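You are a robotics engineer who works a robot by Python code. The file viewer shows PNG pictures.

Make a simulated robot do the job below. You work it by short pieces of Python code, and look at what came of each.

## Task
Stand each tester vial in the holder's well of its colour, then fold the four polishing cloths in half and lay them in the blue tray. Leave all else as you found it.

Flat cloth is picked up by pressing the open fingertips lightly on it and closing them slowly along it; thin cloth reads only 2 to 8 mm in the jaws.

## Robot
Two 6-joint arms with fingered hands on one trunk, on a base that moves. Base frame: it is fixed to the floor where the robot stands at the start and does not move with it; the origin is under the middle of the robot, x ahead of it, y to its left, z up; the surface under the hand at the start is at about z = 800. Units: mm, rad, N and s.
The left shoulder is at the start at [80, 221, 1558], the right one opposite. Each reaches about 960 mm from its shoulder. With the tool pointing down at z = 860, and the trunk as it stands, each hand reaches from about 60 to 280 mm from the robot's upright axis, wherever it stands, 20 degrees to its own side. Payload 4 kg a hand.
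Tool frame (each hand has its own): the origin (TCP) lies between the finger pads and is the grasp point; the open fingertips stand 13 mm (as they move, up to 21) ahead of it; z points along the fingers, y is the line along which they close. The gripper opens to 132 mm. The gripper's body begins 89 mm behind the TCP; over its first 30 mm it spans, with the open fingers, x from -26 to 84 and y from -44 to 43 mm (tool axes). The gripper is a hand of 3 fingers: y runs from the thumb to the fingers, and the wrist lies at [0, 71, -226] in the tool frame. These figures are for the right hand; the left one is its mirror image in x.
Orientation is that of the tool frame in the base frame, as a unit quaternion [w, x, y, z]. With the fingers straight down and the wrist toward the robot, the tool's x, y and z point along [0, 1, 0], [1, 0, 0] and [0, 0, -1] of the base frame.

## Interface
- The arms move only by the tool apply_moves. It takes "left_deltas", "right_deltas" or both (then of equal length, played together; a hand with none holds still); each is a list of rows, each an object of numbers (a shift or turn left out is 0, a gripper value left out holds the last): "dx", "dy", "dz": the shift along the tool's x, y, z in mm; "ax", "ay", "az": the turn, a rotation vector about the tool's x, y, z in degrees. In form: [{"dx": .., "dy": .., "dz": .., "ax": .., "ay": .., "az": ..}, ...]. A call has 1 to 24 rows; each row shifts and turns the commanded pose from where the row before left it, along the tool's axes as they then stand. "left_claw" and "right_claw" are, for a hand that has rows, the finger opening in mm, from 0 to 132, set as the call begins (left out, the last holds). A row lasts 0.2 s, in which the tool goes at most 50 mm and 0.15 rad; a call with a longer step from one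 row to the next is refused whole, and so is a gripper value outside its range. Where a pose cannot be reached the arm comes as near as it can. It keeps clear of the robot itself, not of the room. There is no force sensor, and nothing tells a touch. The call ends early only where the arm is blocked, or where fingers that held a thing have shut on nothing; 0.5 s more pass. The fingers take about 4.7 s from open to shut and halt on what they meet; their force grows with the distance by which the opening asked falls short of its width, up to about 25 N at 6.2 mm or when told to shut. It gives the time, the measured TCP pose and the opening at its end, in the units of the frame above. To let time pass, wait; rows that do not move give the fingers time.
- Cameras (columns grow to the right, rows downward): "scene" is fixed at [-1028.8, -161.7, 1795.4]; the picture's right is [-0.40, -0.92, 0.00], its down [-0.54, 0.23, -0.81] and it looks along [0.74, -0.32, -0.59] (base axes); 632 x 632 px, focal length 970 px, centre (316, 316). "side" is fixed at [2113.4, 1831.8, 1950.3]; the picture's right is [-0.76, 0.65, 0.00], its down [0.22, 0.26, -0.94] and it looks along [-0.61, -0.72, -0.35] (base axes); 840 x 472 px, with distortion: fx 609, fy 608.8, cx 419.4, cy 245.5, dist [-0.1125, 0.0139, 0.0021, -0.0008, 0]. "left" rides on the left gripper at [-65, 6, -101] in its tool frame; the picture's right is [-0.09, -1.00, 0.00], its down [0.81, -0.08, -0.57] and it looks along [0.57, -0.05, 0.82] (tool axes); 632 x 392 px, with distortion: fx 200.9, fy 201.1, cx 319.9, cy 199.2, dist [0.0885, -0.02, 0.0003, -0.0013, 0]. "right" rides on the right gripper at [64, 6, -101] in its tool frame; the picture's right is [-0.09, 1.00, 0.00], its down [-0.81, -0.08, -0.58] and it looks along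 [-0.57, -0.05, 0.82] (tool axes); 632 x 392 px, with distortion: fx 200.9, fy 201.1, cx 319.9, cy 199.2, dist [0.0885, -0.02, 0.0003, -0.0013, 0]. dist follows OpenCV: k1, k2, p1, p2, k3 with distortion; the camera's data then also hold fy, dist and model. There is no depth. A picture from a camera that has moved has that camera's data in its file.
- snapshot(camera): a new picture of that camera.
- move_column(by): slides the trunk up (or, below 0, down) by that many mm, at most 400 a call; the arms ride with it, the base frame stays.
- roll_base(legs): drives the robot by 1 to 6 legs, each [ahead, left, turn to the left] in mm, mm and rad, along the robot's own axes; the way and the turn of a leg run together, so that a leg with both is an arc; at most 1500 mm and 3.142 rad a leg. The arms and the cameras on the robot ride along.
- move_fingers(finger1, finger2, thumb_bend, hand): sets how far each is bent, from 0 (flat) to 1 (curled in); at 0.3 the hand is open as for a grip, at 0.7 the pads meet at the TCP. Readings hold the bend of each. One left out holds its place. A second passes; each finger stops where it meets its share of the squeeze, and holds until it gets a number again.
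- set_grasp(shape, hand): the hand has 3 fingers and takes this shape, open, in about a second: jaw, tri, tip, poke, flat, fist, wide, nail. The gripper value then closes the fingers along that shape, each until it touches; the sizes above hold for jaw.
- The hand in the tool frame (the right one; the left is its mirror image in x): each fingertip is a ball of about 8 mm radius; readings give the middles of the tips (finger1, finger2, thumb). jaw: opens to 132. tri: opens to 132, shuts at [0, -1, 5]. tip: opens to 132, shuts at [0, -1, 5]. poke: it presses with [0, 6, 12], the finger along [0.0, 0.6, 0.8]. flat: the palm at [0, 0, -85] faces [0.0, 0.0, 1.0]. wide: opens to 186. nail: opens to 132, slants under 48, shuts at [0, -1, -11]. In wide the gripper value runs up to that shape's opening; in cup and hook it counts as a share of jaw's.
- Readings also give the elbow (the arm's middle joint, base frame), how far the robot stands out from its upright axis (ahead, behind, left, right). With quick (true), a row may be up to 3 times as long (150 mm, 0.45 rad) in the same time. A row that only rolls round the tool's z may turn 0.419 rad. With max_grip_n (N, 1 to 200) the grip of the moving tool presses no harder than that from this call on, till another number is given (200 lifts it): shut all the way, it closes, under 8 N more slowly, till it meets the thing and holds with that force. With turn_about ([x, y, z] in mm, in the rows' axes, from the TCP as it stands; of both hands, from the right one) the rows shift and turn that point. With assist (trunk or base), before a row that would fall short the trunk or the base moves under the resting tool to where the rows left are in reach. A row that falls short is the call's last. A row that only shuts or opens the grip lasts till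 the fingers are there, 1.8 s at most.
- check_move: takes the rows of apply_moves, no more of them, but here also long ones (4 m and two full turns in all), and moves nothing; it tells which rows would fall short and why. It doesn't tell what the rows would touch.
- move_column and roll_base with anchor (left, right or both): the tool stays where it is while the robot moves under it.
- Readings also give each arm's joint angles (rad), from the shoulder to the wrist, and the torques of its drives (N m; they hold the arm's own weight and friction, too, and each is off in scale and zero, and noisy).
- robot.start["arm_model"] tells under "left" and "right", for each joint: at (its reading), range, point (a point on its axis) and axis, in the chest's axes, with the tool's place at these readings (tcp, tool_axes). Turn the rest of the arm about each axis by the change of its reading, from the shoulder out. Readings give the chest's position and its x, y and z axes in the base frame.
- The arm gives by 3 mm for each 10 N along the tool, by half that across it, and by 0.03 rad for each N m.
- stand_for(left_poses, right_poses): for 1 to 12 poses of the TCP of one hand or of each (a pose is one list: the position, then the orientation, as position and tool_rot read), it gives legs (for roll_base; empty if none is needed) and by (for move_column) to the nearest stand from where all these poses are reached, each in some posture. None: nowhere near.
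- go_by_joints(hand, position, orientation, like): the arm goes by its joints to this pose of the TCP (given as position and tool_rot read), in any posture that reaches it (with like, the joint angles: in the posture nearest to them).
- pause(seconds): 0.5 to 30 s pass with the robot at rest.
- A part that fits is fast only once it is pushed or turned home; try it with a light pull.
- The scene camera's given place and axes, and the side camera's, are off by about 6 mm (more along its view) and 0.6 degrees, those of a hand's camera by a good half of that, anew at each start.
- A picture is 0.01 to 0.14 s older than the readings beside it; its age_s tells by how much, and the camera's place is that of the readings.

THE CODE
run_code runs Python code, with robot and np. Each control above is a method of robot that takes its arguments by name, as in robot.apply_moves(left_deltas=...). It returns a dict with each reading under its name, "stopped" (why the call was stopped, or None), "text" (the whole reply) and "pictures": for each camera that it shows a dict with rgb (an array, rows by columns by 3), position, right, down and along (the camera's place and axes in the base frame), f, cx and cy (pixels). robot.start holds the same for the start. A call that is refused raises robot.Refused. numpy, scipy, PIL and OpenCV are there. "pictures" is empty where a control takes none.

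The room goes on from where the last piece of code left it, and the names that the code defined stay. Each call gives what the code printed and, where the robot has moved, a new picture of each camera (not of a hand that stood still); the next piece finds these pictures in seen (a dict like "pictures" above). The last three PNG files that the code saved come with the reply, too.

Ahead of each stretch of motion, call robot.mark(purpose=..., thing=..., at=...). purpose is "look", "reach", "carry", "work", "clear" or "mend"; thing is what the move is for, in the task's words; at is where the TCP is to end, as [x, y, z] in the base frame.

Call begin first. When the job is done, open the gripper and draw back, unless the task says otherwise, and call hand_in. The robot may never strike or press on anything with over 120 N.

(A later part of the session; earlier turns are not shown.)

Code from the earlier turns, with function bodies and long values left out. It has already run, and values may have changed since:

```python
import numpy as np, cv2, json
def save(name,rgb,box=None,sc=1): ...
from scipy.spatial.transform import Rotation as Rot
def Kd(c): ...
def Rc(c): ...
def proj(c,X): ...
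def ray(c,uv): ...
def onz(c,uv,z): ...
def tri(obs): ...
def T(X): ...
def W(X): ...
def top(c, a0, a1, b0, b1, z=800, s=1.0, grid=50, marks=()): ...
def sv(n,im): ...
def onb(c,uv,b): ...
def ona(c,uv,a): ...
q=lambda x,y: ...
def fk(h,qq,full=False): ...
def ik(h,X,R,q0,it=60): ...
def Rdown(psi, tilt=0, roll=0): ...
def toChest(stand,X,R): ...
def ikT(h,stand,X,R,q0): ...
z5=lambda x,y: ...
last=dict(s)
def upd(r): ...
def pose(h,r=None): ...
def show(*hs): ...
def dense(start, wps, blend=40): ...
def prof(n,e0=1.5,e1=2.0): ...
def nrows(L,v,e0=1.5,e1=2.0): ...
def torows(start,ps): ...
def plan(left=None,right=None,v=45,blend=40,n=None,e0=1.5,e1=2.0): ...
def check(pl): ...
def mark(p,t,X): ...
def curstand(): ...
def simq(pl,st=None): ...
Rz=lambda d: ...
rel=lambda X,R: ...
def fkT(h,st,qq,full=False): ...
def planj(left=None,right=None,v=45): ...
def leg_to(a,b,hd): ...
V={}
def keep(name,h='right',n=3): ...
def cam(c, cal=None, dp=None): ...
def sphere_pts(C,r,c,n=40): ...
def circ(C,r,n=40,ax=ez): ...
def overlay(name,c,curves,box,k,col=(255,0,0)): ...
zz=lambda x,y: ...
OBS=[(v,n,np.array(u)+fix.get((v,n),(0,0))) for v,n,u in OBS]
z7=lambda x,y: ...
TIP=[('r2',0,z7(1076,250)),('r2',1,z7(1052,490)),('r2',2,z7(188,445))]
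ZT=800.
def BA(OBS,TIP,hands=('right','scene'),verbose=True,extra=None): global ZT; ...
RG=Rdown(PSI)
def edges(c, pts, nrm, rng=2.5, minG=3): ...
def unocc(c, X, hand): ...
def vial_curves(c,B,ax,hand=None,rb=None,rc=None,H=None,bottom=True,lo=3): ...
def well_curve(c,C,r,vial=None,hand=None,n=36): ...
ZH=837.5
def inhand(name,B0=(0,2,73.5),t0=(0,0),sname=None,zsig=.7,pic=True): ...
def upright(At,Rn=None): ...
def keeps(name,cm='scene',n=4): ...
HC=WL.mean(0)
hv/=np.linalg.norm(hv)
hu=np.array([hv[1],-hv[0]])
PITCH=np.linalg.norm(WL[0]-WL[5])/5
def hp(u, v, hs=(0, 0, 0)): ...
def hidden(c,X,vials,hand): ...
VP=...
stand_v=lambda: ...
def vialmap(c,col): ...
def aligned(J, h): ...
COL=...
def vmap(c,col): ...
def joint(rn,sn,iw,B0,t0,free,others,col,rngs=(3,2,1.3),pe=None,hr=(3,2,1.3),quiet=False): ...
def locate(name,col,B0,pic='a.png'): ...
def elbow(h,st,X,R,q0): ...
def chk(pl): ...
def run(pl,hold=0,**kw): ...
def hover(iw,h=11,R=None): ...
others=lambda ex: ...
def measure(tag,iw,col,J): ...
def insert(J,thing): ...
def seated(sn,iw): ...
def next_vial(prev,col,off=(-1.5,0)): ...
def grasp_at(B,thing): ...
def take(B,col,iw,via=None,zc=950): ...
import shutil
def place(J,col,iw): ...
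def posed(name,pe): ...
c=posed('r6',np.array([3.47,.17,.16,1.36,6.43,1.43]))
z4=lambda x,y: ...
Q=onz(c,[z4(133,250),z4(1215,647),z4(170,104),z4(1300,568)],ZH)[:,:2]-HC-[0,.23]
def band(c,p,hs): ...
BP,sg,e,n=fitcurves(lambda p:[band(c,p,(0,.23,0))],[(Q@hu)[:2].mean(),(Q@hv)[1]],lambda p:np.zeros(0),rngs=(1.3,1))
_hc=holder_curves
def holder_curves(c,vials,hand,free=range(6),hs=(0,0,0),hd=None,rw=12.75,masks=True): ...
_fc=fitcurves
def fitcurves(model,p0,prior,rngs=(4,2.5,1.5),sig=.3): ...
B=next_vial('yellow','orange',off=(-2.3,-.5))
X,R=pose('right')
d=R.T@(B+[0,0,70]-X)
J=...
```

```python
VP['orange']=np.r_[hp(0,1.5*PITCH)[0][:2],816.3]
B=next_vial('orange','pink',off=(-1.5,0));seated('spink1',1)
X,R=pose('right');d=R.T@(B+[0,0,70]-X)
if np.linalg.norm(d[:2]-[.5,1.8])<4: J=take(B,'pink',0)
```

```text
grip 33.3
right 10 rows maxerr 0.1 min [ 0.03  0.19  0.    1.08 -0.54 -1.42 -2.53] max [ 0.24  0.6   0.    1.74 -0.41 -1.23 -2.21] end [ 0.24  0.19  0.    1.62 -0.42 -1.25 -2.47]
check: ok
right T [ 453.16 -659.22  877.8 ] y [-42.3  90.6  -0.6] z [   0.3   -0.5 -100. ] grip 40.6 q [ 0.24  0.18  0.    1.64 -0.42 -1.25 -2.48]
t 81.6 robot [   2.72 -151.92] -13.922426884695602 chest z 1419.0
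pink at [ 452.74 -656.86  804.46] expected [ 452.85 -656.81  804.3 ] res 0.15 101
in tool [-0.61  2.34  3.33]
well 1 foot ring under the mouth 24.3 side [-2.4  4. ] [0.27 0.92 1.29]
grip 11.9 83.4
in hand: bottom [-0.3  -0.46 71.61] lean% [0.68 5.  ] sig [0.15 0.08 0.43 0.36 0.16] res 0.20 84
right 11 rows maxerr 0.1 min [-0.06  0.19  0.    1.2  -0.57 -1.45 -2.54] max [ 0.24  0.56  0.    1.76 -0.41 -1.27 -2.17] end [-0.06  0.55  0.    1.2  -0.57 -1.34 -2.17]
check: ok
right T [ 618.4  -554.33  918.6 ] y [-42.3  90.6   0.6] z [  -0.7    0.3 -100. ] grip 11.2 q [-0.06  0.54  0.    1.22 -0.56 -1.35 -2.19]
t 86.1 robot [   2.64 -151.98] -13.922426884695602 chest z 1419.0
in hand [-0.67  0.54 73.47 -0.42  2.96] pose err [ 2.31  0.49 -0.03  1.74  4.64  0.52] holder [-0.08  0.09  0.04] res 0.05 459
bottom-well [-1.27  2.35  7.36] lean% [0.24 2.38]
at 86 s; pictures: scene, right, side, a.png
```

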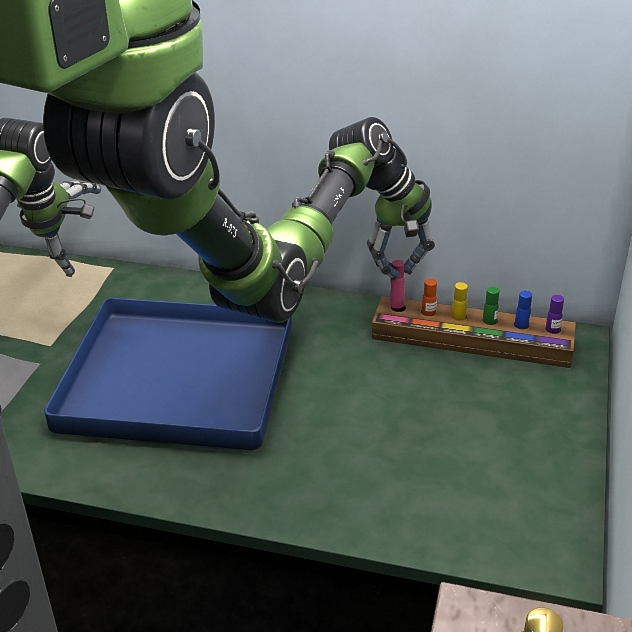

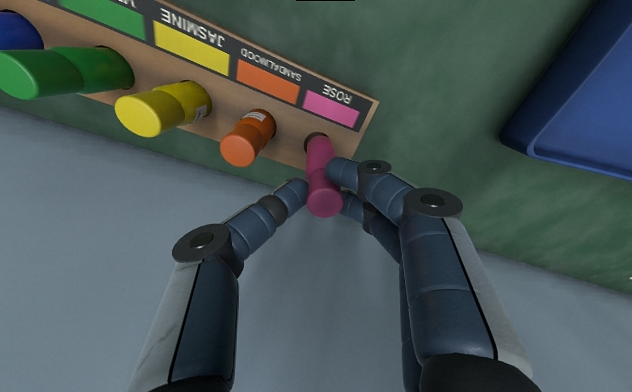

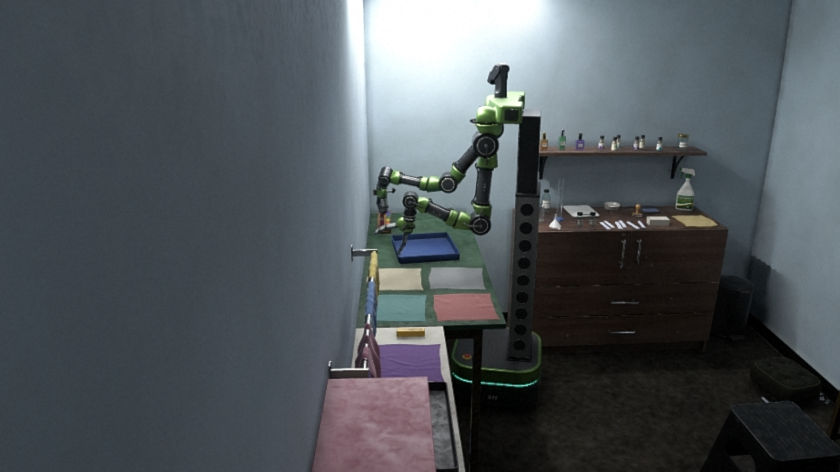

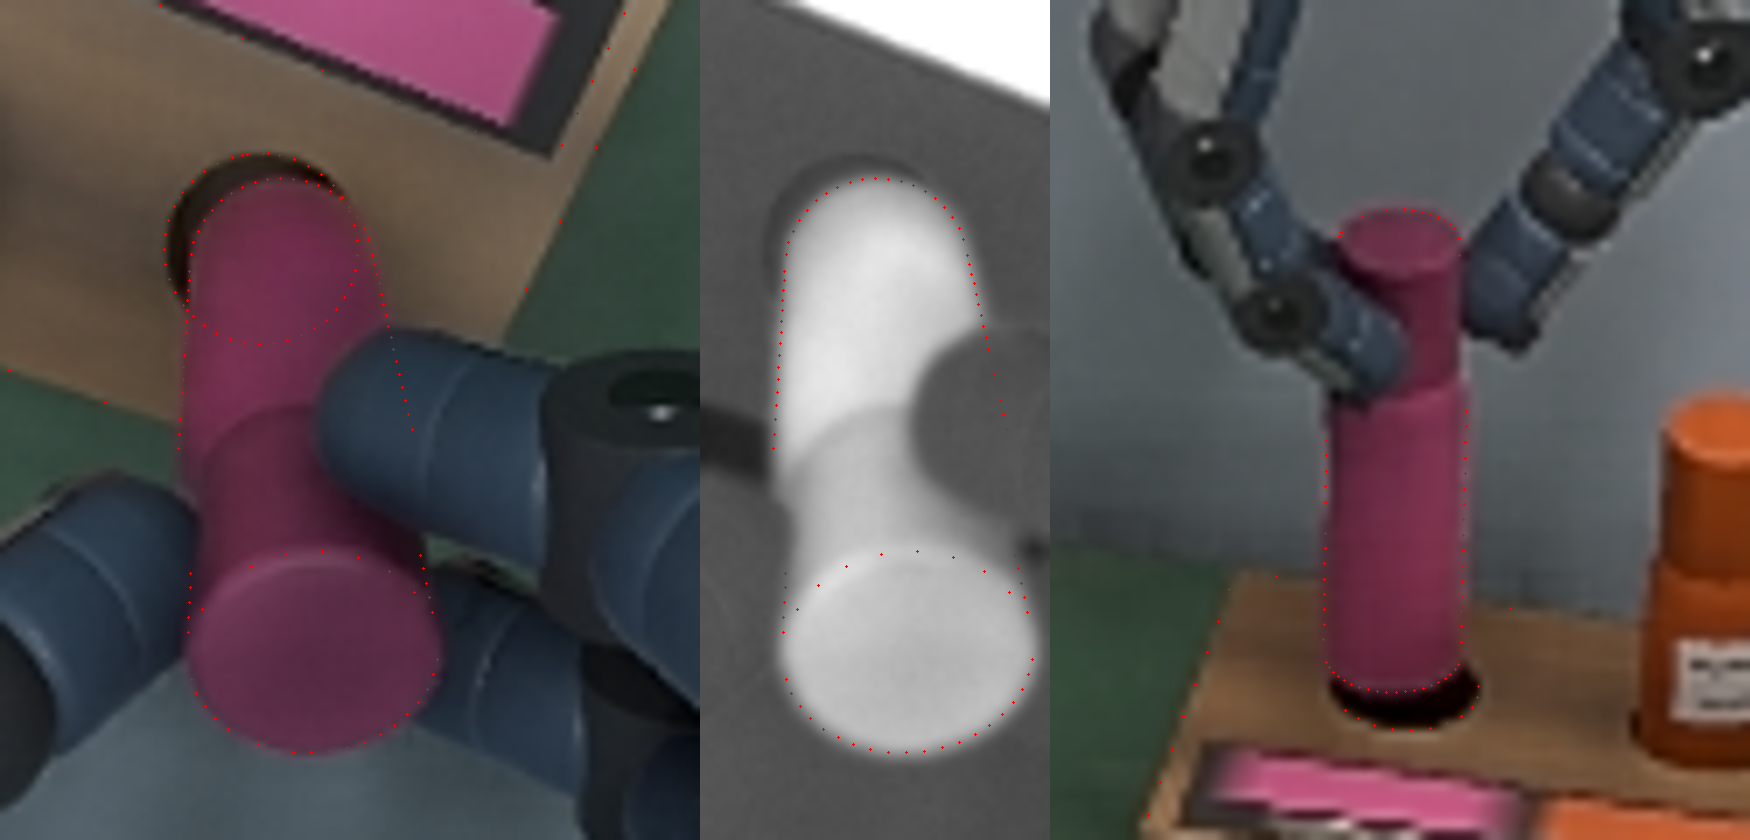

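```python
insert(J,'pink tester vial');show();keep('pink5');keeps('spink5');seated('spink5',1)
save('a.png',V['spink5']['rgb'],(360,240,590,370),6)
ims=[top(cam(V[k]) if 0 else V[k],0,1,0,1) for k in ()]
def topT(c,a0,a1,b0,b1,z=None,s=1.,grid=50,marks=(),gain=1):
    z=ZT+1.5 if z is None else z
    nb=int((b1-b0)*s);na=int((a1-a0)*s)
    B_,A_=np.meshgrid(b1-(np.arange(nb)+.5)/s,a1-(np.arange(na)+.5)/s)
    u=proj(c,np.stack([A_,B_,np.full_like(A_,z)],-1)).astype(np.float32)
    im=np.ascontiguousarray(cv2.remap(np.clip(np.asarray(c['rgb'])*float(gain),0,255).astype(np.uint8),u[...,0],u[...,1],cv2.INTER_CUBIC))
    if grid:
        ov=im.copy()
        for a in range(int(np.ceil(a0/grid))*grid,int(a1),grid): y=int((a1-a)*s);cv2.line(ov,(0,y),(nb,y),(255,255,255),1)
        for b in range(int(np.ceil(b0/grid))*grid,int(b1),grid): x=int((b1-b)*s);cv2.line(ov,(x,0),(x,na),(255,255,255),1)
        im=cv2.addWeighted(im,.82,ov,.18,0)
        for a in range(int(np.ceil(a0/grid))*grid,int(a1),grid): cv2.putText(im,str(a),(2,int((a1-a)*s)-2),0,.4,(255,255,0),1)
        for b in range(int(np.ceil(b0/grid))*grid,int(b1),grid): cv2.putText(im,str(b),(int((b1-b)*s)+2,12),0,.4,(255,255,0),1)
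    for m in marks: cv2.drawMarker(im,(int((b1-m[1])*s),int((a1-m[0])*s)),(255,0,0),cv2.MARKER_CROSS,9,1)
    return im
sv('b.png',np.hstack([topT(cam(V['s1']),150,650,-480,0,z=ZT+33,s=1.7),topT(cam(V['s1']),150,650,-480,0,z=ZT+2,s=1.7)]))
```

```text
left T [583.97   3.24 941.4 ] y [70.8 -5.  70.5] z [ 70.3  -4.9 -71. ] grip 132.0 q [ 0.15 -0.06  0.    2.07 -0.   -1.92  0.02]
right T [ 620.06 -556.84  892.  ] y [-42.3  90.6   0.6] z [  -0.5    0.4 -100. ] grip 11.2 q [-0.05  0.55  0.    1.14 -0.57 -1.28 -2.14]
t 88.2 robot [   2.64 -151.98] -13.922426884695602 chest z 1419.0
well 1 foot ring under the mouth 22.0 side [ 0.16 -0.61] [0.17 0.34 0.6 ]
at 88 s; pictures: scene, right, side, a.png, b.png
```

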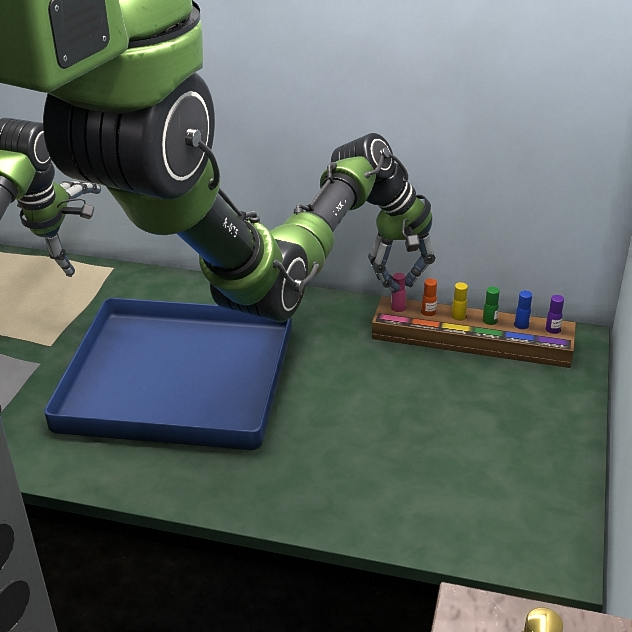

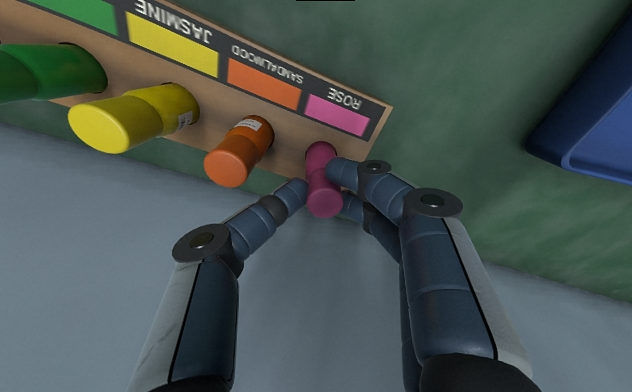

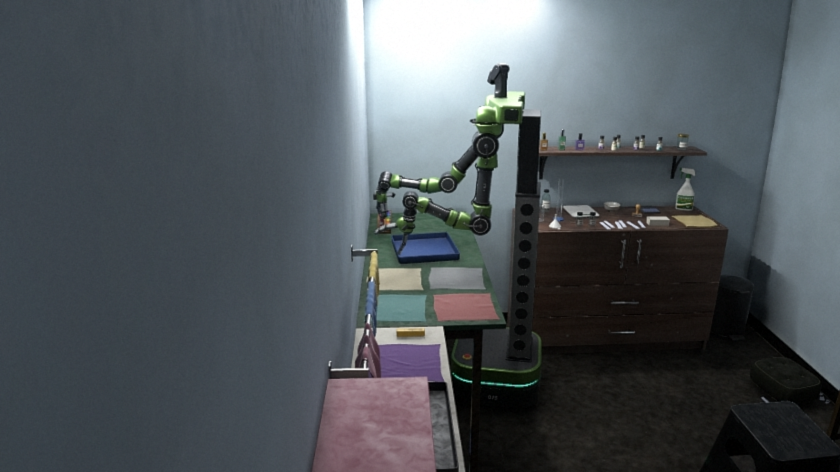

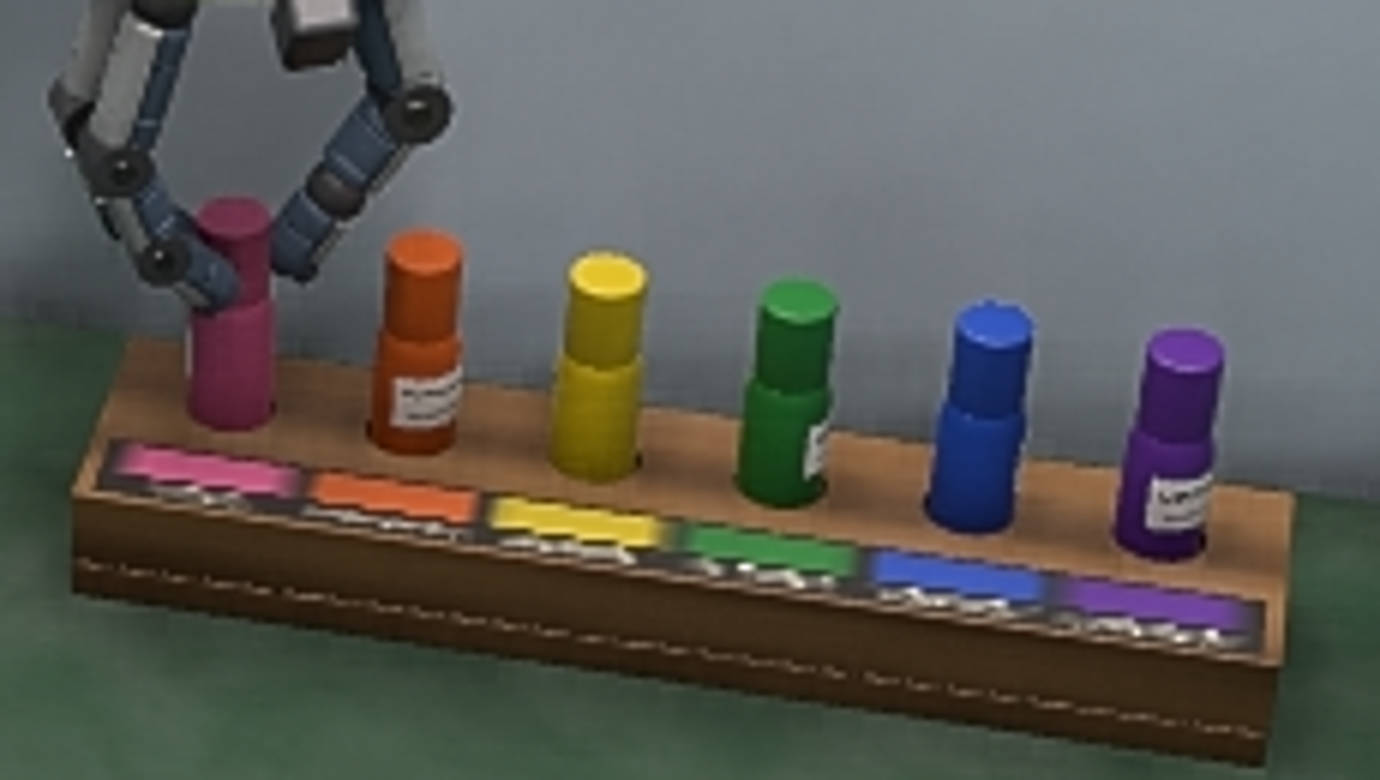

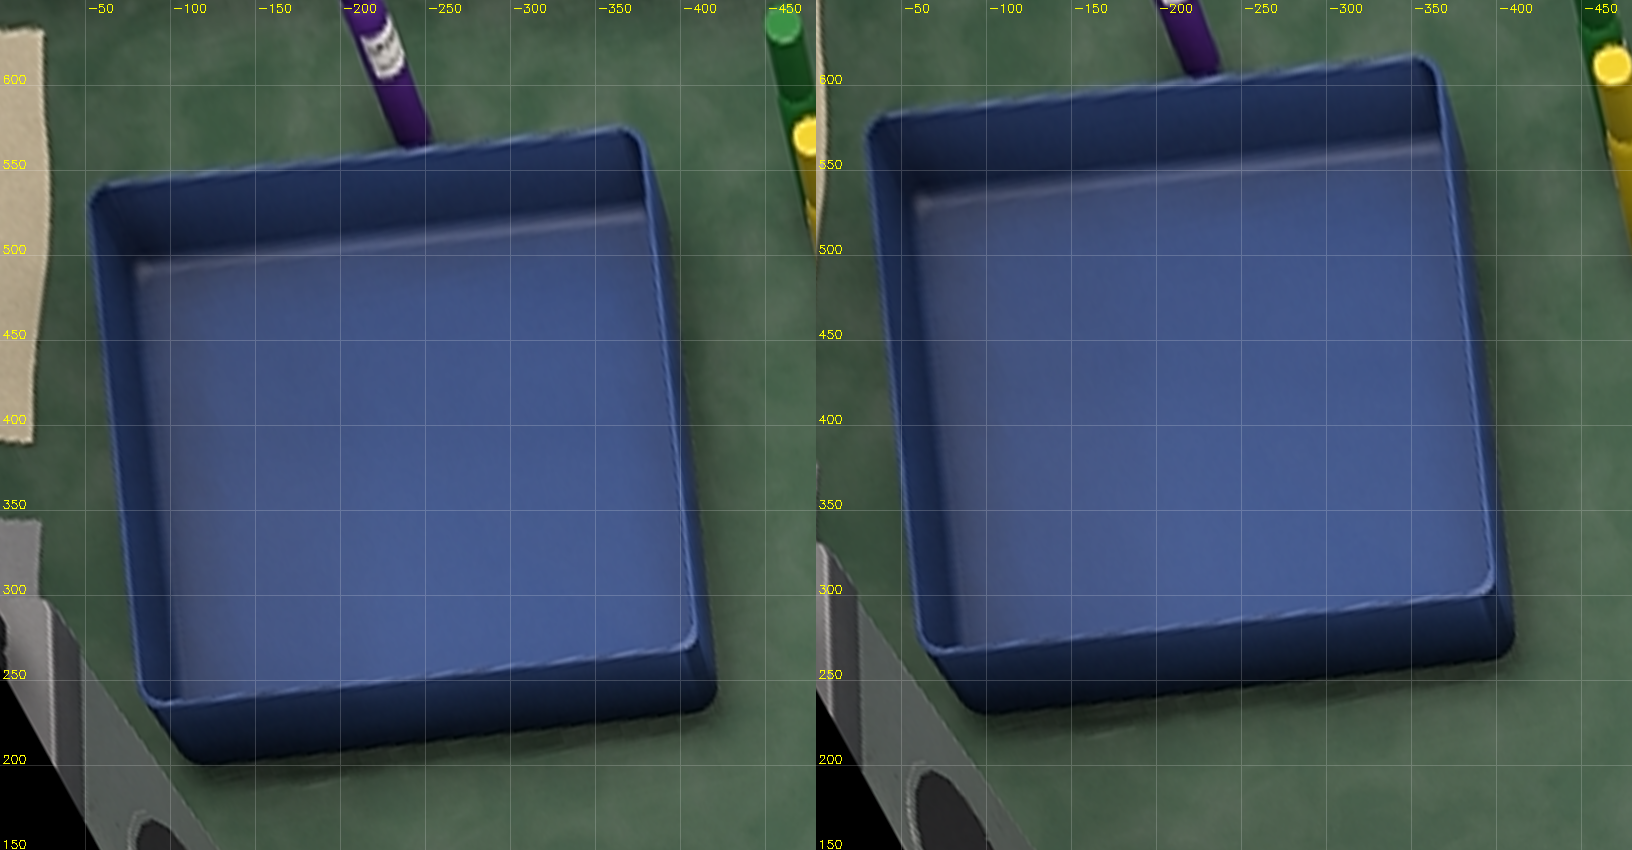

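```python
keep('l3','left');keeps('d3','side')
def refine(c,u,w=4):
    g=np.asarray(c['rgb'],float);best=None
    x0,y0=int(round(u[0])),int(round(u[1]));pa=g[max(y0-8,0):y0+9,max(x0-8,0):x0+9].reshape(-1,3);v=np.linalg.svd(pa-pa.mean(0),full_matrices=False)[2][0]
    p=cv2.cornerSubPix((g@v).astype(np.float32),np.array([[u]],np.float32),(w,w),(-1,-1),(3,40,.01))[0,0];return p.astype(float)
L=[('l0','bnl',(404,78)),('l0','gfl',(426,96)),('l0','gnl',(501,228)),('l0','rfr',(383,147)),('l0','rfl',(269,247)),('l0','rnl',(361,303)),('l0','tnr',(366,131)),('l0','tnl',(245,234)),('l0','tfl',(37,113)),
('l1','bfl',(356,132)),('l1','tfr',(353,155)),('l1','tfl',(321,221)),('l1','tnl',(386,289)),('l1','gfl',(505,219)),('l1','rfl',(403,307)),
('l2','bfl',(307,146)),('l2','tfr',(306,172)),('l2','tfl',(285,241)),('l2','tnl',(352,330)),('l2','tnr',(423,288)),
('l3','bfr',(350,123)),('l3','bfl',(335,255)),('r1','bnl',None),('r0','bfl',None)]
NEW=[(v,n,refine(V[v],u)) for v,n,u in L if u]
z5b=lambda x,y:np.array((330+(x+.5)/5-.5,180+(y+.5)/5-.5))
NEW+=[('d0',n,z5b(*u)) for n,u in dict(bnr=(456,441),bnl=(468,550),gfr=(508,440),gnr=(761,440),gnl=(779,545),gfl=(499,544),tnr=(484,575),tnl=(479,705),rfr=(518,574),rnr=(802,567),rnl=(848,695),rfl=(541,703)).items()]
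PX,DP=BA(OBS+NEW,TIP,hands=('right','left','scene','side'))
```

```text
cal {'right': array([ 0.85, -1.5 ,  0.62, -1.45, -0.26, -0.32]), 'left': array([-3.35,  4.11, -4.69, -5.33,  8.32,  7.44]), 'scene': array([ -0.26,   1.18,  -6.27,  -3.79,   6.21, -10.36]), 'side': array([ 2.81,  0.62, -6.6 ,  7.69,  2.56, -0.24])} 
sig {'right': array([0.48, 0.5 , 1.04, 2.5 , 1.86, 2.19]), 'left': array([1.31, 1.52, 1.15, 3.04, 3.18, 2.68]), 'scene': array([5.08, 4.63, 5.08, 2.8 , 3.  , 1.87]), 'side': array([ 5.84,  5.44, 10.23,  1.95,  2.11,  5.5 ])} 
zt 800.6744115943375 1.1489814582020288
dp {'l0': array([ 0.24, -0.82, -0.1 ,  1.43,  0.84,  1.26]), 'l1': array([-0.25, -0.06,  0.46, -0.84, -0.25, -0.65]), 'l2': array([-0.22,  0.56,  0.02,  1.42,  1.28, -0.48]), 'l3': array([ 0.32,  0.28,  0.54, -0.33,  0.63, -0.51]), 'r0': array([ 0.35, -0.39, -1.2 , -0.41,  0.51, -0.13]), 'r1': array([-0.35,  0.11, -0.03, -0.11,  0.63, -0.3 ]), 'r2': array([ 0.05,  0.19,  0.05,  0.4 , -0.74,  0.75])}
bfl [680.76 248.   802.3 ] [1.18 1.13 1.37] [('r0', [0.1, 0.0]), ('l1', [0.1, 0.0]), ('l2', [0.0, -0.1]), ('l3', [0.1, 0.1])]
bfr [677.61  -0.9  800.94] [1.17 1.04 1.32] [('r0', [-0.2, -0.1]), ('s0', [-0.0, -0.2]), ('l3', [-0.1, -0.0])]
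bnl [429.27 253.06 802.08] [1.06 1.28 1.26] [('r1', [-0.0, -0.1]), ('l0', [-0.1, -0.0]), ('d0', [-0.0, -0.3])]
bnr [425.74   4.15 802.9 ] [0.92 0.94 1.18] [('r1', [0.2, -0.2]), ('r2', [-0.1, -0.1]), ('r0', [0.4, 0.2]), ('s0', [-0.4, -0.0]), ('d0', [0.3, -0.0])]
gfl [399.28 246.96 802.02] [1.05 1.29 1.24] [('r1', [0.2, 0.1]), ('l0', [-0.1, -0.2]), ('l1', [0.1, -0.0]), ('d0', [0.4, 0.2])]
gfr [379.49  -0.32 801.68] [0.98 0.97 1.18] [('r1', [-0.1, 0.2]), ('r2', [0.1, -0.1]), ('r0', [-0.1, -0.2]), ('s0', [0.3, 0.1]), ('d0', [-0.7, -0.2])]
gnl [150.45 270.38 802.45] [2.25 1.77 1.45] [('l0', [0.1, 0.0]), ('d0', [-0.2, 0.8])]
gt [ 561.41 -477.    885.99] [1.3  1.35 1.27] [('r1', [-0.0, -0.0]), ('s0', [-0.0, -0.1])]
hbb [ 647.95 -520.98  800.76] [1.5  1.5  1.21] [('r1', [0.1, 0.1]), ('r2', [0.0, -0.0])]
hbl [ 648.06 -520.78  836.44] [1.47 1.47 1.24] [('r1', [-0.1, -0.2]), ('r2', [0.0, 0.1]), ('s0', [0.1, 0.1])]
pt [ 615.13 -226.15  886.02] [1.08 0.84 1.28] [('r1', [0.0, 0.0]), ('r2', [0.0, 0.1]), ('s0', [0.0, 0.2])]
rfl [388.76 555.15 802.19] [1.53 2.13 1.35] [('l0', [0.0, 0.2]), ('l1', [0.2, -0.1]), ('d0', [-0.5, 0.1])]
rfr [389.57 308.77 801.92] [1.27 1.42 1.43] [('l0', [0.1, 0.1]), ('d0', [-0.3, -0.0])]
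rnl [131.8  555.82 803.68] [3.15 2.74 1.66] [('l0', [-0.2, -0.5]), ('d0', [1.1, -0.2])]
tfl [686.52 540.89 801.15] [1.67 2.34 1.62] [('r1', [0.6, -0.1]), ('r2', [-0.3, 0.2]), ('l0', [0.0, -0.2]), ('l1', [0.1, 0.2]), ('l2', [-0.3, 0.3])]
tfr [669.16 292.08 801.5 ] [1.16 1.27 1.35] [('r2', [0.0, -0.1]), ('r0', [-0.1, -0.0]), ('l1', [-0.2, -0.2]), ('l2', [-0.1, 0.2])]
tnl [435.48 557.4  803.62] [1.47 2.16 1.47] [('l0', [-0.1, 0.1]), ('l1', [-0.5, 0.3]), ('l2', [2.6, -2.7]), ('d0', [0.4, -0.1])]
tnr [418.91 309.95 802.07] [1.09 1.4  1.27] [('r1', [-0.8, 0.2]), ('l0', [0.3, 0.3]), ('l2', [-0.1, 0.3]), ('d0', [-0.1, 0.0])]
w0 [ 620.28 -555.05  836.44] [1.54 1.58 1.26] [('r1', [0.1, -0.0]), ('s0', [0.1, -0.0])]
w1 [ 619.45 -606.9   836.42] [1.62 1.74 1.26] [('r1', [-0.0, 0.0]), ('s0', [-0.1, -0.0])]
w2 [ 618.82 -658.95  836.41] [1.7  1.92 1.25] [('r1', [-0.1, 0.0]), ('s0', [-0.1, -0.0])]
tips [-0.3  -0.67  1.16 -0.09 -0.93  0.9 ]
at 88 s; pictures: none, as the robot has not moved
```

```python
D0=cam(V['d0']);D3=cam(V['d3'])
print('gnr,rnr',onz(D0,[z5b(761,440),z5b(802,567)],802))
print('table corner',onz(D0,[z5b(878,718)],801))
save('a.png',V['d3']['rgb'],(430,280,580,472),6)
sv('b.png',np.hstack([topT(cam(V['r1']),100,720,-40,600,s=1.2),topT(cam(V['l0']),100,720,-40,600,s=1.2,gain=1.3)]))
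w5=lambda x,y:np.array((420+(x+.5)/5-.5,270+(y+.5)/5-.5))
for z in(250,300,350):
    print(z,'col',W(onz(D0,[w5(367,388),w5(545,482),w5(620,442)],z)).round(),'base',W(onz(D0,[w5(150,455),w5(440,612),w5(684,480)],z)).round())
```

```text
gnr,rnr [[128.87  15.68 802.  ]
 [134.78 308.29 802.  ]]
table corner [[118.11 593.2  801.  ]]
250 col [[ -82. -141.  250.]
 [ -82.  115.  250.]
 [-204.  116.  250.]] base [[ 195. -194.  250.]
 [ 178.  204.  250.]
 [-195.  209.  250.]]
300 col [[ -17.  -83.  300.]
 [ -17.  166.  300.]
 [-136.  166.  300.]] base [[ 251. -134.  300.]
 [ 235.  252.  300.]
 [-127.  257.  300.]]
350 col [[ 47. -25. 350.]
 [ 48. 217. 350.]
 [-68. 217. 350.]] base [[308. -74. 350.]
 [292. 300. 350.]
 [-59. 305. 350.]]
at 88 s; pictures: a.png, b.png
```

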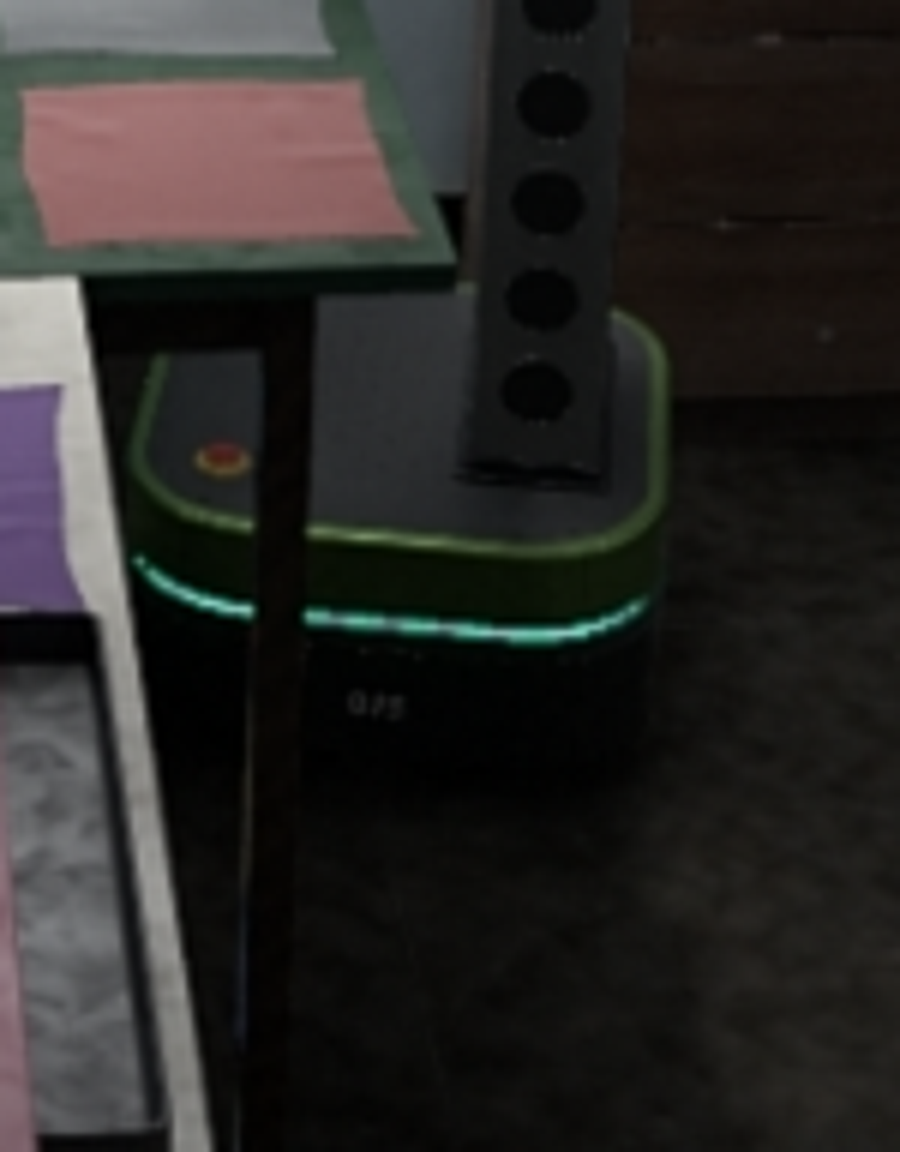

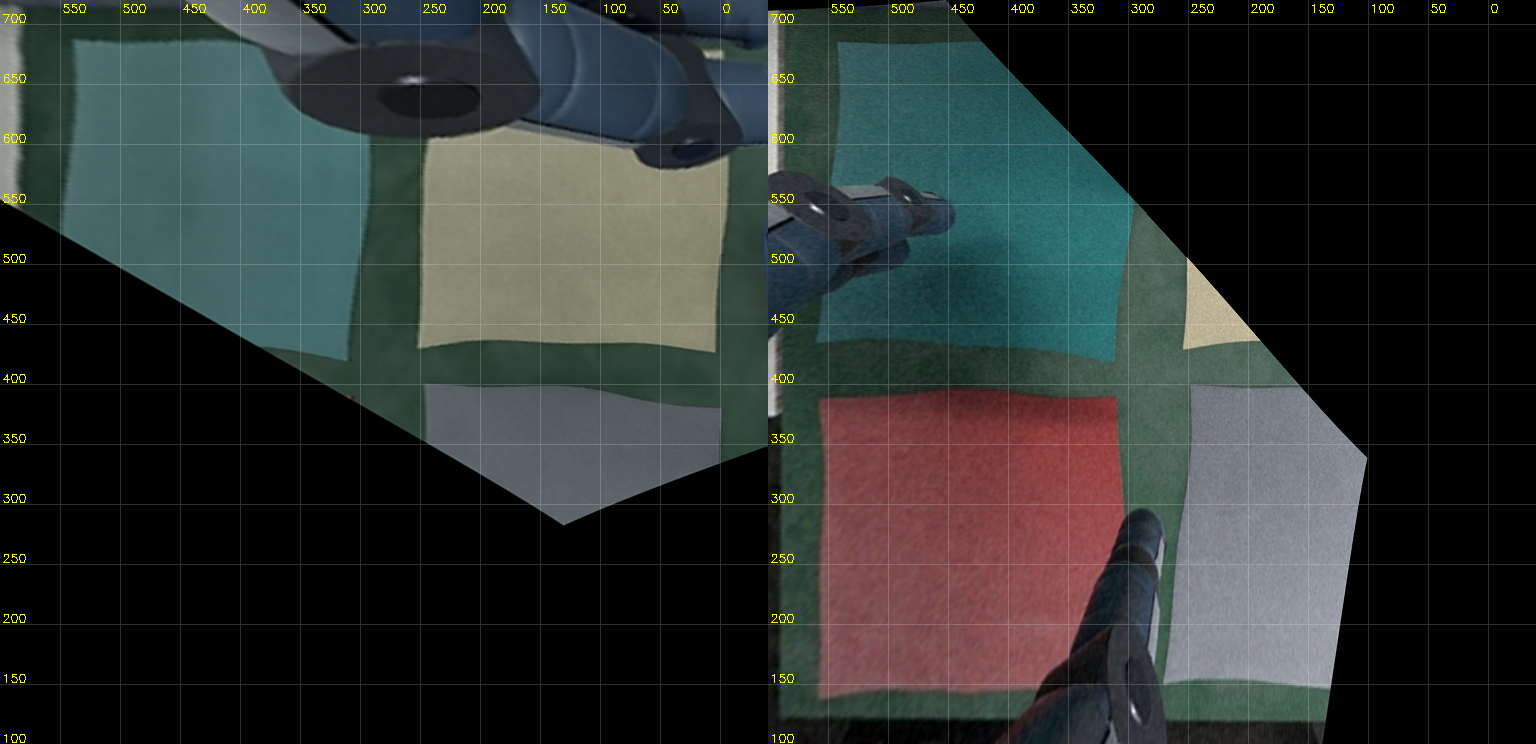

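```python
import itertools,time
TC=np.array([404.,-231]);TY=6.4
def pair(C,z,yaw=0,tilt=0,half=100):
    e=Rz(yaw)[:,1];C=np.r_[C[:2],z];R=Rdown(yaw,tilt);return {'left':(C+half*e,R),'right':(C-half*e,R)}
tu=lambda u,v=0:TC+Rz(TY)[:2,0]*u+Rz(TY)[:2,1]*v
def aik(h,X,R):
    # closed-form-ish: position IK for the wrist then wrist angles by numeric polish
    az=np.arctan2(X[1]+R[1,1]*71-(221 if h=='left' else -221),X[0]+R[0,1]*71-74)
    q0=[az if h=='left' else -az,.3,0,1.3,0,-1.7,0];return ik(h,X,R,q0,25)
def margin(st,pp,det=False):
    m=9;o=[]
    for p in pp:
        for h,(X,R) in p.items():
            x,r_=toChest(st,X,R);qq,e=aik(h,x,r_);el=fk(h,qq,True)[2][3]
            d=np.hypot(max(el[0]+66,0),max(abs(el[1])-127,0))
            mm=min(2.007-abs(qq[5]),(qq[3]-.3)/3,2.56-qq[3],(d-65)/300) if e<1 else -e/200
            m=min(m,mm);o.append((h,qq.round(2),round(e),round(d)))
            if m<-.05 and not det: return m
    return o if det else m
CL={'beige':(555,126),'grey':(264,133),'teal':(552,425),'red':(264,430)}
pick=lambda n,t=-25:[pair(CL[n],812),pair(CL[n],975,0,t)]
near=[pair(tu(-97),822,TY,-5),pair(tu(30),935,TY,-25)];far=[pair(tu(32),822,TY,-10),pair(tu(150),940,TY,-25)]
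t0=time.time()
for nm,pp,bs in[('beige+near',pick('beige')+near,(-80,-20)),('beige+far',pick('beige')+far,(-80,-20)),('grey+near',pick('grey')+near,(-80,-20)),('grey+far',pick('grey')+far,(-80,-20))]:
    rs=sorted([(round(margin((a,b,0,z),pp),3),a,b,z) for a in(-60,0,60,120) for b in bs for z in(1460,1500,1540,1580)],reverse=True);print(nm,rs[:4],time.time()-t0)
```

```text
beige+near [(np.float64(-0.051), 60, -20, 1580), (np.float64(-0.087), 120, -80, 1540), (np.float64(-0.091), 120, -80, 1500), (np.float64(-0.097), 60, -80, 1580)] 0.1739025115966797
beige+far [(np.float64(-0.051), 60, -20, 1580), (np.float64(-0.087), 120, -80, 1540), (np.float64(-0.091), 120, -80, 1500), (np.float64(-0.097), 60, -80, 1580)] 0.34548306465148926
grey+near [(np.float64(0.038), -60, -20, 1580), (np.float64(-0.0), -60, -80, 1580), (np.float64(-0.0), -60, -80, 1540), (np.float64(-0.006), -60, -20, 1540)] 0.48954033851623535
grey+far [(np.float64(-0.0), -60, -80, 1540), (np.float64(-0.034), 0, -20, 1580), (np.float64(-0.036), 0, -20, 1540), (np.float64(-0.036), -60, -20, 1540)] 0.6528778076171875
at 88 s; pictures: none, as the robot has not moved
```

```python
def best(pp,As,Bs,Hs=(0,),Zs=(1500,1540,1580),k=3):
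    return sorted([(float(round(margin((a,b,h,z),pp),3)),a,b,h,z) for a in As for b in Bs for h in Hs for z in Zs],reverse=True)[:k]
As=range(-160,141,20)
for z in(1500,1540,1580):
    print('trunk',z)
    for nm,pp,Bs in[('beige',pick('beige',-30),(126,40,-20)),('grey',pick('grey',-30),(130,40,-20)),('teal',pick('teal',-30),(175,)),('red',pick('red',-30),(175,)),('near',near,(-230,-130,-20,40)),('far',far,(-230,-130,-20,40))]:
        print('  ',nm,[best(pp,As,(b,),Zs=(z,),k=1)[0][:3] for b in Bs])
for o in margin((-60,-20,0,1580),pick('grey')+near,True): print(o)
```

```text
trunk 1500
   beige [(-0.06, 120, 126), (-0.07, 20, 40), (-0.073, -20, -20)]
   grey [(0.113, 120, 130), (0.047, 140, 40), (-0.068, 60, -20)]
   teal [(-0.05, 120, 175)]
   red [(-0.001, 80, 175)]
   near [(0.008, 140, -230), (0.017, 140, -130), (0.021, -160, -20), (0.03, -120, 40)]
   far [(0.134, -120, -230), (0.132, -120, -130), (0.059, -80, -20), (0.028, -20, 40)]
trunk 1540
   beige [(0.046, 140, 126), (0.04, 140, 40), (0.04, 140, -20)]
   grey [(0.23, 140, 130), (0.161, 140, 40), (0.037, -160, -20)]
   teal [(-0.109, 20, 175)]
   red [(0.054, -80, 175)]
   near [(0.149, -160, -230), (0.132, 140, -130), (0.1, -100, -20), (0.11, 80, 40)]
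   far [(0.155, -80, -230), (0.157, -60, -130), (0.113, -20, -20), (0.091, 40, 40)]
trunk 1580
   beige [(0.162, 140, 126), (0.085, 140, 40), (-0.051, 60, -20)]
   grey [(0.354, 140, 130), (0.215, 140, 40), (0.072, -100, -20)]
   teal [(-0.114, 60, 175)]
   red [(0.062, 100, 175)]
   near [(0.237, 140, -230), (0.19, -100, -130), (0.189, 40, -20), (0.179, 80, 40)]
   far [(0.209, 0, -230), (0.197, 0, -130), (0.168, 80, -20), (0.164, 140, 40)]
('left', array([ 0.11, -0.06,  0.  ,  1.23, -0.07, -1.87, -0.1 ]), 0, 185)
('right', array([-0.72,  0.26,  0.  ,  0.83,  0.44, -1.65,  0.63]), 0, 242)
('left', array([ 0.16, -0.44,  0.  ,  2.08, -0.04, -1.89, -0.17]), 0, 76)
('right', array([-0.91, -0.09,  0.  ,  1.78,  0.22, -1.85,  0.96]), 0, 170)
('left', array([-0.8 ,  0.43,  0.  ,  0.61,  0.47, -1.47,  0.76]), 0, 276)
('right', array([ 0.26,  0.05,  0.  ,  1.17, -0.21, -1.79, -0.35]), 0, 222)
('left', array([-0.73,  0.34,  0.  ,  1.13,  0.2 , -1.65,  0.84]), 0, 263)
('right', array([ 0.22,  0.07,  0.  ,  1.5 , -0.09, -1.81, -0.34]), 0, 229)
at 88 s; pictures: none, as the robot has not moved
```

```python
def okstand(a,b,h):
    th=np.radians(h);col=max(-66*np.cos(th)+127*abs(np.sin(th)),-66)+a
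    Rm=Rz(h)[:2,:2];d=min(np.linalg.norm(np.maximum(np.abs(Rm.T@(np.array(p)-[a,b]))-145,0))-130 for p in[(193,475),(226,475),(193,510)])
    return col<=68 and d>=25
def best2(pp,Zs,Bs,Hs,As=range(-160,141,20),k=4):
    return sorted([(float(round(margin((a,b,h,z),pp),3)),a,b,h,z) for a in As for b in Bs for h in Hs for z in Zs if okstand(a,b,h)],reverse=True)[:k]
for z in(1530,1550,1570):
    print(z,'all4',best2(pick('beige',-30)+pick('grey',-30)+near+far,(z,),range(-60,81,20),(-10,-5,0,5),As=range(40,141,10),k=3))
    print(z,'teal',best2(pick('teal',-30),(z,),range(120,200,15),range(0,36,5),As=range(0,141,10),k=3))
    print(z,'red',best2(pick('red',-30),(z,),range(100,200,15),range(0,36,5),As=range(-100,141,20),k=3))
```

```text
1530 all4 [(0.014, 50, 60, 5, 1530), (0.012, 50, 40, 5, 1530), (0.011, 120, 80, -5, 1530)]
1530 teal [(-0.051, 50, 135, 5, 1530), (-0.074, 90, 120, 15, 1530), (-0.074, 30, 135, 0, 1530)]
1530 red [(0.17, 100, 100, 0, 1530), (0.153, 80, 100, 0, 1530), (0.149, 120, 100, 0, 1530)]
1550 all4 [(0.071, 120, 80, -5, 1550), (0.07, 120, 60, -5, 1550), (0.068, 130, 80, 0, 1550)]
1550 teal [(-0.051, 70, 135, 5, 1550), (-0.074, 50, 135, 0, 1550), (-0.077, 40, 165, 0, 1550)]
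1550 red [(0.157, 100, 115, 0, 1550), (0.145, 120, 100, 5, 1550), (0.14, 120, 100, 0, 1550)]
1570 all4 [(0.092, 130, 60, 0, 1570), (0.092, 120, 60, 0, 1570), (0.086, 130, 80, 0, 1570)]
1570 teal [(-0.052, 110, 135, 10, 1570), (-0.052, 80, 120, 0, 1570), (-0.069, 90, 135, 5, 1570)]
1570 red [(0.173, 40, 115, 30, 1570), (0.173, 40, 100, 30, 1570), (0.173, 20, 100, 25, 1570)]
at 88 s; pictures: none, as the robot has not moved
```

```python
for z in(1430,1450,1470,1490):
    print(z,'teal',best2([pair(CL['teal'],812,3.5,0,96)],(z,),range(120,200,10),range(0,26,4),As=range(20,141,10),k=3))
for yw in(-90,90):
  for z in(1530,1570):
    def margin2(st,pp):
        m=9
        for p in pp:
            for h,(X,R) in p.items():
                x,r_=toChest(st,X,R);qq,e=ik(h,x,r_,[0,.3,0,1.3,0,-1.5,(1 if h=='left' else -1)*np.sign(yw)*1.5],60);m=min(m,min(2.007-abs(qq[5]),(qq[3]-.3)/3,3-abs(qq[6])) if e<1 else -e/200)
        return m
    print(yw,z,sorted([(round(float(margin2((a,b,h,z),[pair(CL['teal'],812,yw,0,92)])),3),a,b,h) for a in(60,90,130) for b in(130,165) for h in(0,10) if okstand(a,b,h)],reverse=True)[:2])
for o in margin((125,50,0,1575),pick('beige',-30)+pick('grey',-30)+near+far,True): print(o)
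```

```text
1430 teal [(0.066, 50, 120, 20, 1430), (0.05, 40, 140, 20, 1430), (0.046, 60, 130, 24, 1430)]
1450 teal [(0.081, 60, 140, 20, 1450), (0.07, 70, 120, 20, 1450), (0.069, 60, 130, 20, 1450)]
1470 teal [(0.088, 80, 130, 20, 1470), (0.075, 80, 120, 20, 1470), (0.039, 80, 130, 16, 1470)]
1490 teal [(0.028, 90, 140, 16, 1490), (-0.01, 90, 130, 16, 1490), (-0.011, 80, 140, 16, 1490)]
-90 1530 [(0.166, 130, 165, 0), (0.108, 90, 165, 0)]
-90 1570 [(0.018, 130, 165, 0), (-0.119, 90, 130, 10)]
90 1530 [(-0.646, 130, 165, 0), (-0.705, 90, 130, 10)]
90 1570 [(-0.758, 130, 165, 0), (-0.813, 90, 130, 10)]
('left', array([-0.1 ,  0.26,  0.  ,  0.84,  0.07, -1.8 ,  0.09]), 0, 287)
('right', array([-0.44,  0.46,  0.  ,  0.52,  0.28, -1.63,  0.36]), 0, 324)
('left', array([-0.14, -0.21,  0.  ,  1.9 ,  0.03, -1.87,  0.15]), 0, 142)
('right', array([-0.59, -0.06,  0.  ,  1.76,  0.1 , -1.85,  0.61]), 0, 176)
('left', array([-0.27, -0.51,  0.  ,  1.6 ,  0.17, -1.77,  0.24]), 0, 134)
('right', array([-1.01, -0.25,  0.  ,  1.43,  0.58, -1.6 ,  0.9 ]), 0, 180)
('left', array([-1.33, -0.96,  0.  ,  2.27,  0.18, -1.36,  1.29]), 0, 378)
('right', array([-1.53, -0.47,  0.  ,  2.1 ,  0.18, -1.63,  1.54]), 0, 268)
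('left', array([-1.23,  0.25,  0.  ,  0.91,  0.61, -1.37,  1.16]), 0, 185)
('right', array([ 0.78, -0.3 ,  0.  ,  1.52, -0.46, -1.63, -0.82]), 0, 96)
('left', array([-1.13,  0.17,  0.  ,  1.38,  0.25, -1.64,  1.25]), 0, 185)
('right', array([ 0.64, -0.31,  0.  ,  1.88, -0.18, -1.76, -0.77]), 0, 90)
('left', array([-1.  ,  0.39,  0.  ,  0.71,  0.48, -1.38,  0.96]), 0, 237)
('right', array([ 0.5 , -0.1 ,  0.  ,  1.36, -0.3 , -1.69, -0.58]), 0, 168)
('left', array([-0.9 ,  0.32,  0.  ,  1.19,  0.22, -1.65,  1.01]), 0, 238)
('right', array([ 0.41, -0.06,  0.  ,  1.66, -0.14, -1.84, -0.54]), 0, 186)
at 88 s; pictures: none, as the robot has not moved
```

```python
X,R=pose('right');mark('clear','pink tester vial',X+[0,0,156])
r=upd(robot.apply_moves(right_deltas=[{'dx':0}],right_claw=35));print('grip',last['right_grip_width'])
if last['right_grip_width']>30:
    r=upd(robot.move_column(by=156));show()
keeps('sv');seated('sv',0)
S1s=(125,50,0)
def relto(st0,X,R):
    # pose meant for stand st0, as it lies now
    st=curstand();M=Rz(st[2]-st0[2]);return M@(np.array(X,float)-[st0[0],st0[1],0])+[st[0],st[1],0],M@R
pp=pair((557,122),895,-1,-14)
pl=planj(**{h:relto(S1s,*pp[h])+([0,.3,0,1.2,0,-1.8,0],) for h in pp});simq(pl);chk(pl)
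for h in pl: print(h,np.array([p[0] for p in pl[h]])[::2].round().tolist())
g=lambda im:255*(np.asarray(im)/255)**.45
save('a.png',g(V['sv']['rgb']),(0,440,632,632),2);save('b.png',g(V['d3']['rgb']),(400,290,600,472),5)
```

```text
grip 34.0
left T [ 584.13    3.36 1097.1 ] y [70.8 -5.  70.5] z [ 70.3  -4.9 -71. ] grip 132.0 q [ 0.15 -0.06  0.    2.07 -0.   -1.92  0.02]
right T [ 620.58 -556.7  1047.5 ] y [-42.3  90.6   0.6] z [  -0.5    0.4 -100. ] grip 34.0 q [-0.06  0.55  0.    1.14 -0.57 -1.28 -2.14]
t 92.1 robot [   2.64 -151.98] -13.922426884695602 chest z 1574.6
well 0 foot ring under the mouth 23.3 side [0.68 0.69] [0.18 0.31 0.55]
left goal [-0.13 -0.01  0.    1.49  0.05 -1.93  0.12] 0.0
right goal [-0.49  0.11  0.    1.35  0.23 -1.86  0.53] 0.2
left 20 rows maxerr 0.3 min [-0.13 -0.05  0.    1.49 -0.   -1.93  0.02] max [ 0.15 -0.01  0.    2.04  0.05 -1.92  0.12] end [-0.13 -0.01  0.    1.49  0.05 -1.93  0.12]
right 20 rows maxerr 0.2 min [-0.49  0.11  0.    1.11 -0.56 -1.86 -2.07] max [-0.07  0.55  0.    1.35  0.23 -1.28  0.53] end [-0.49  0.11  0.    1.35  0.23 -1.86  0.53]
check: ok
left [[583.0, 0.0, 1092.0], [576.0, -13.0, 1068.0], [568.0, -25.0, 1045.0], [558.0, -37.0, 1022.0], [547.0, -48.0, 1000.0], [534.0, -59.0, 978.0], [519.0, -68.0, 956.0], [503.0, -76.0, 935.0], [485.0, -83.0, 915.0], [468.0, -89.0, 898.0]]
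right [[621.0, -544.0, 1042.0], [621.0, -488.0, 1021.0], [618.0, -438.0, 1004.0], [611.0, -395.0, 990.0], [598.0, -360.0, 976.0], [579.0, -333.0, 960.0], [552.0, -313.0, 943.0], [515.0, -298.0, 925.0], [470.0, -288.0, 909.0], [422.0, -283.0, 897.0]]
at 92 s; pictures: scene, right, left, side, a.png, b.png
```

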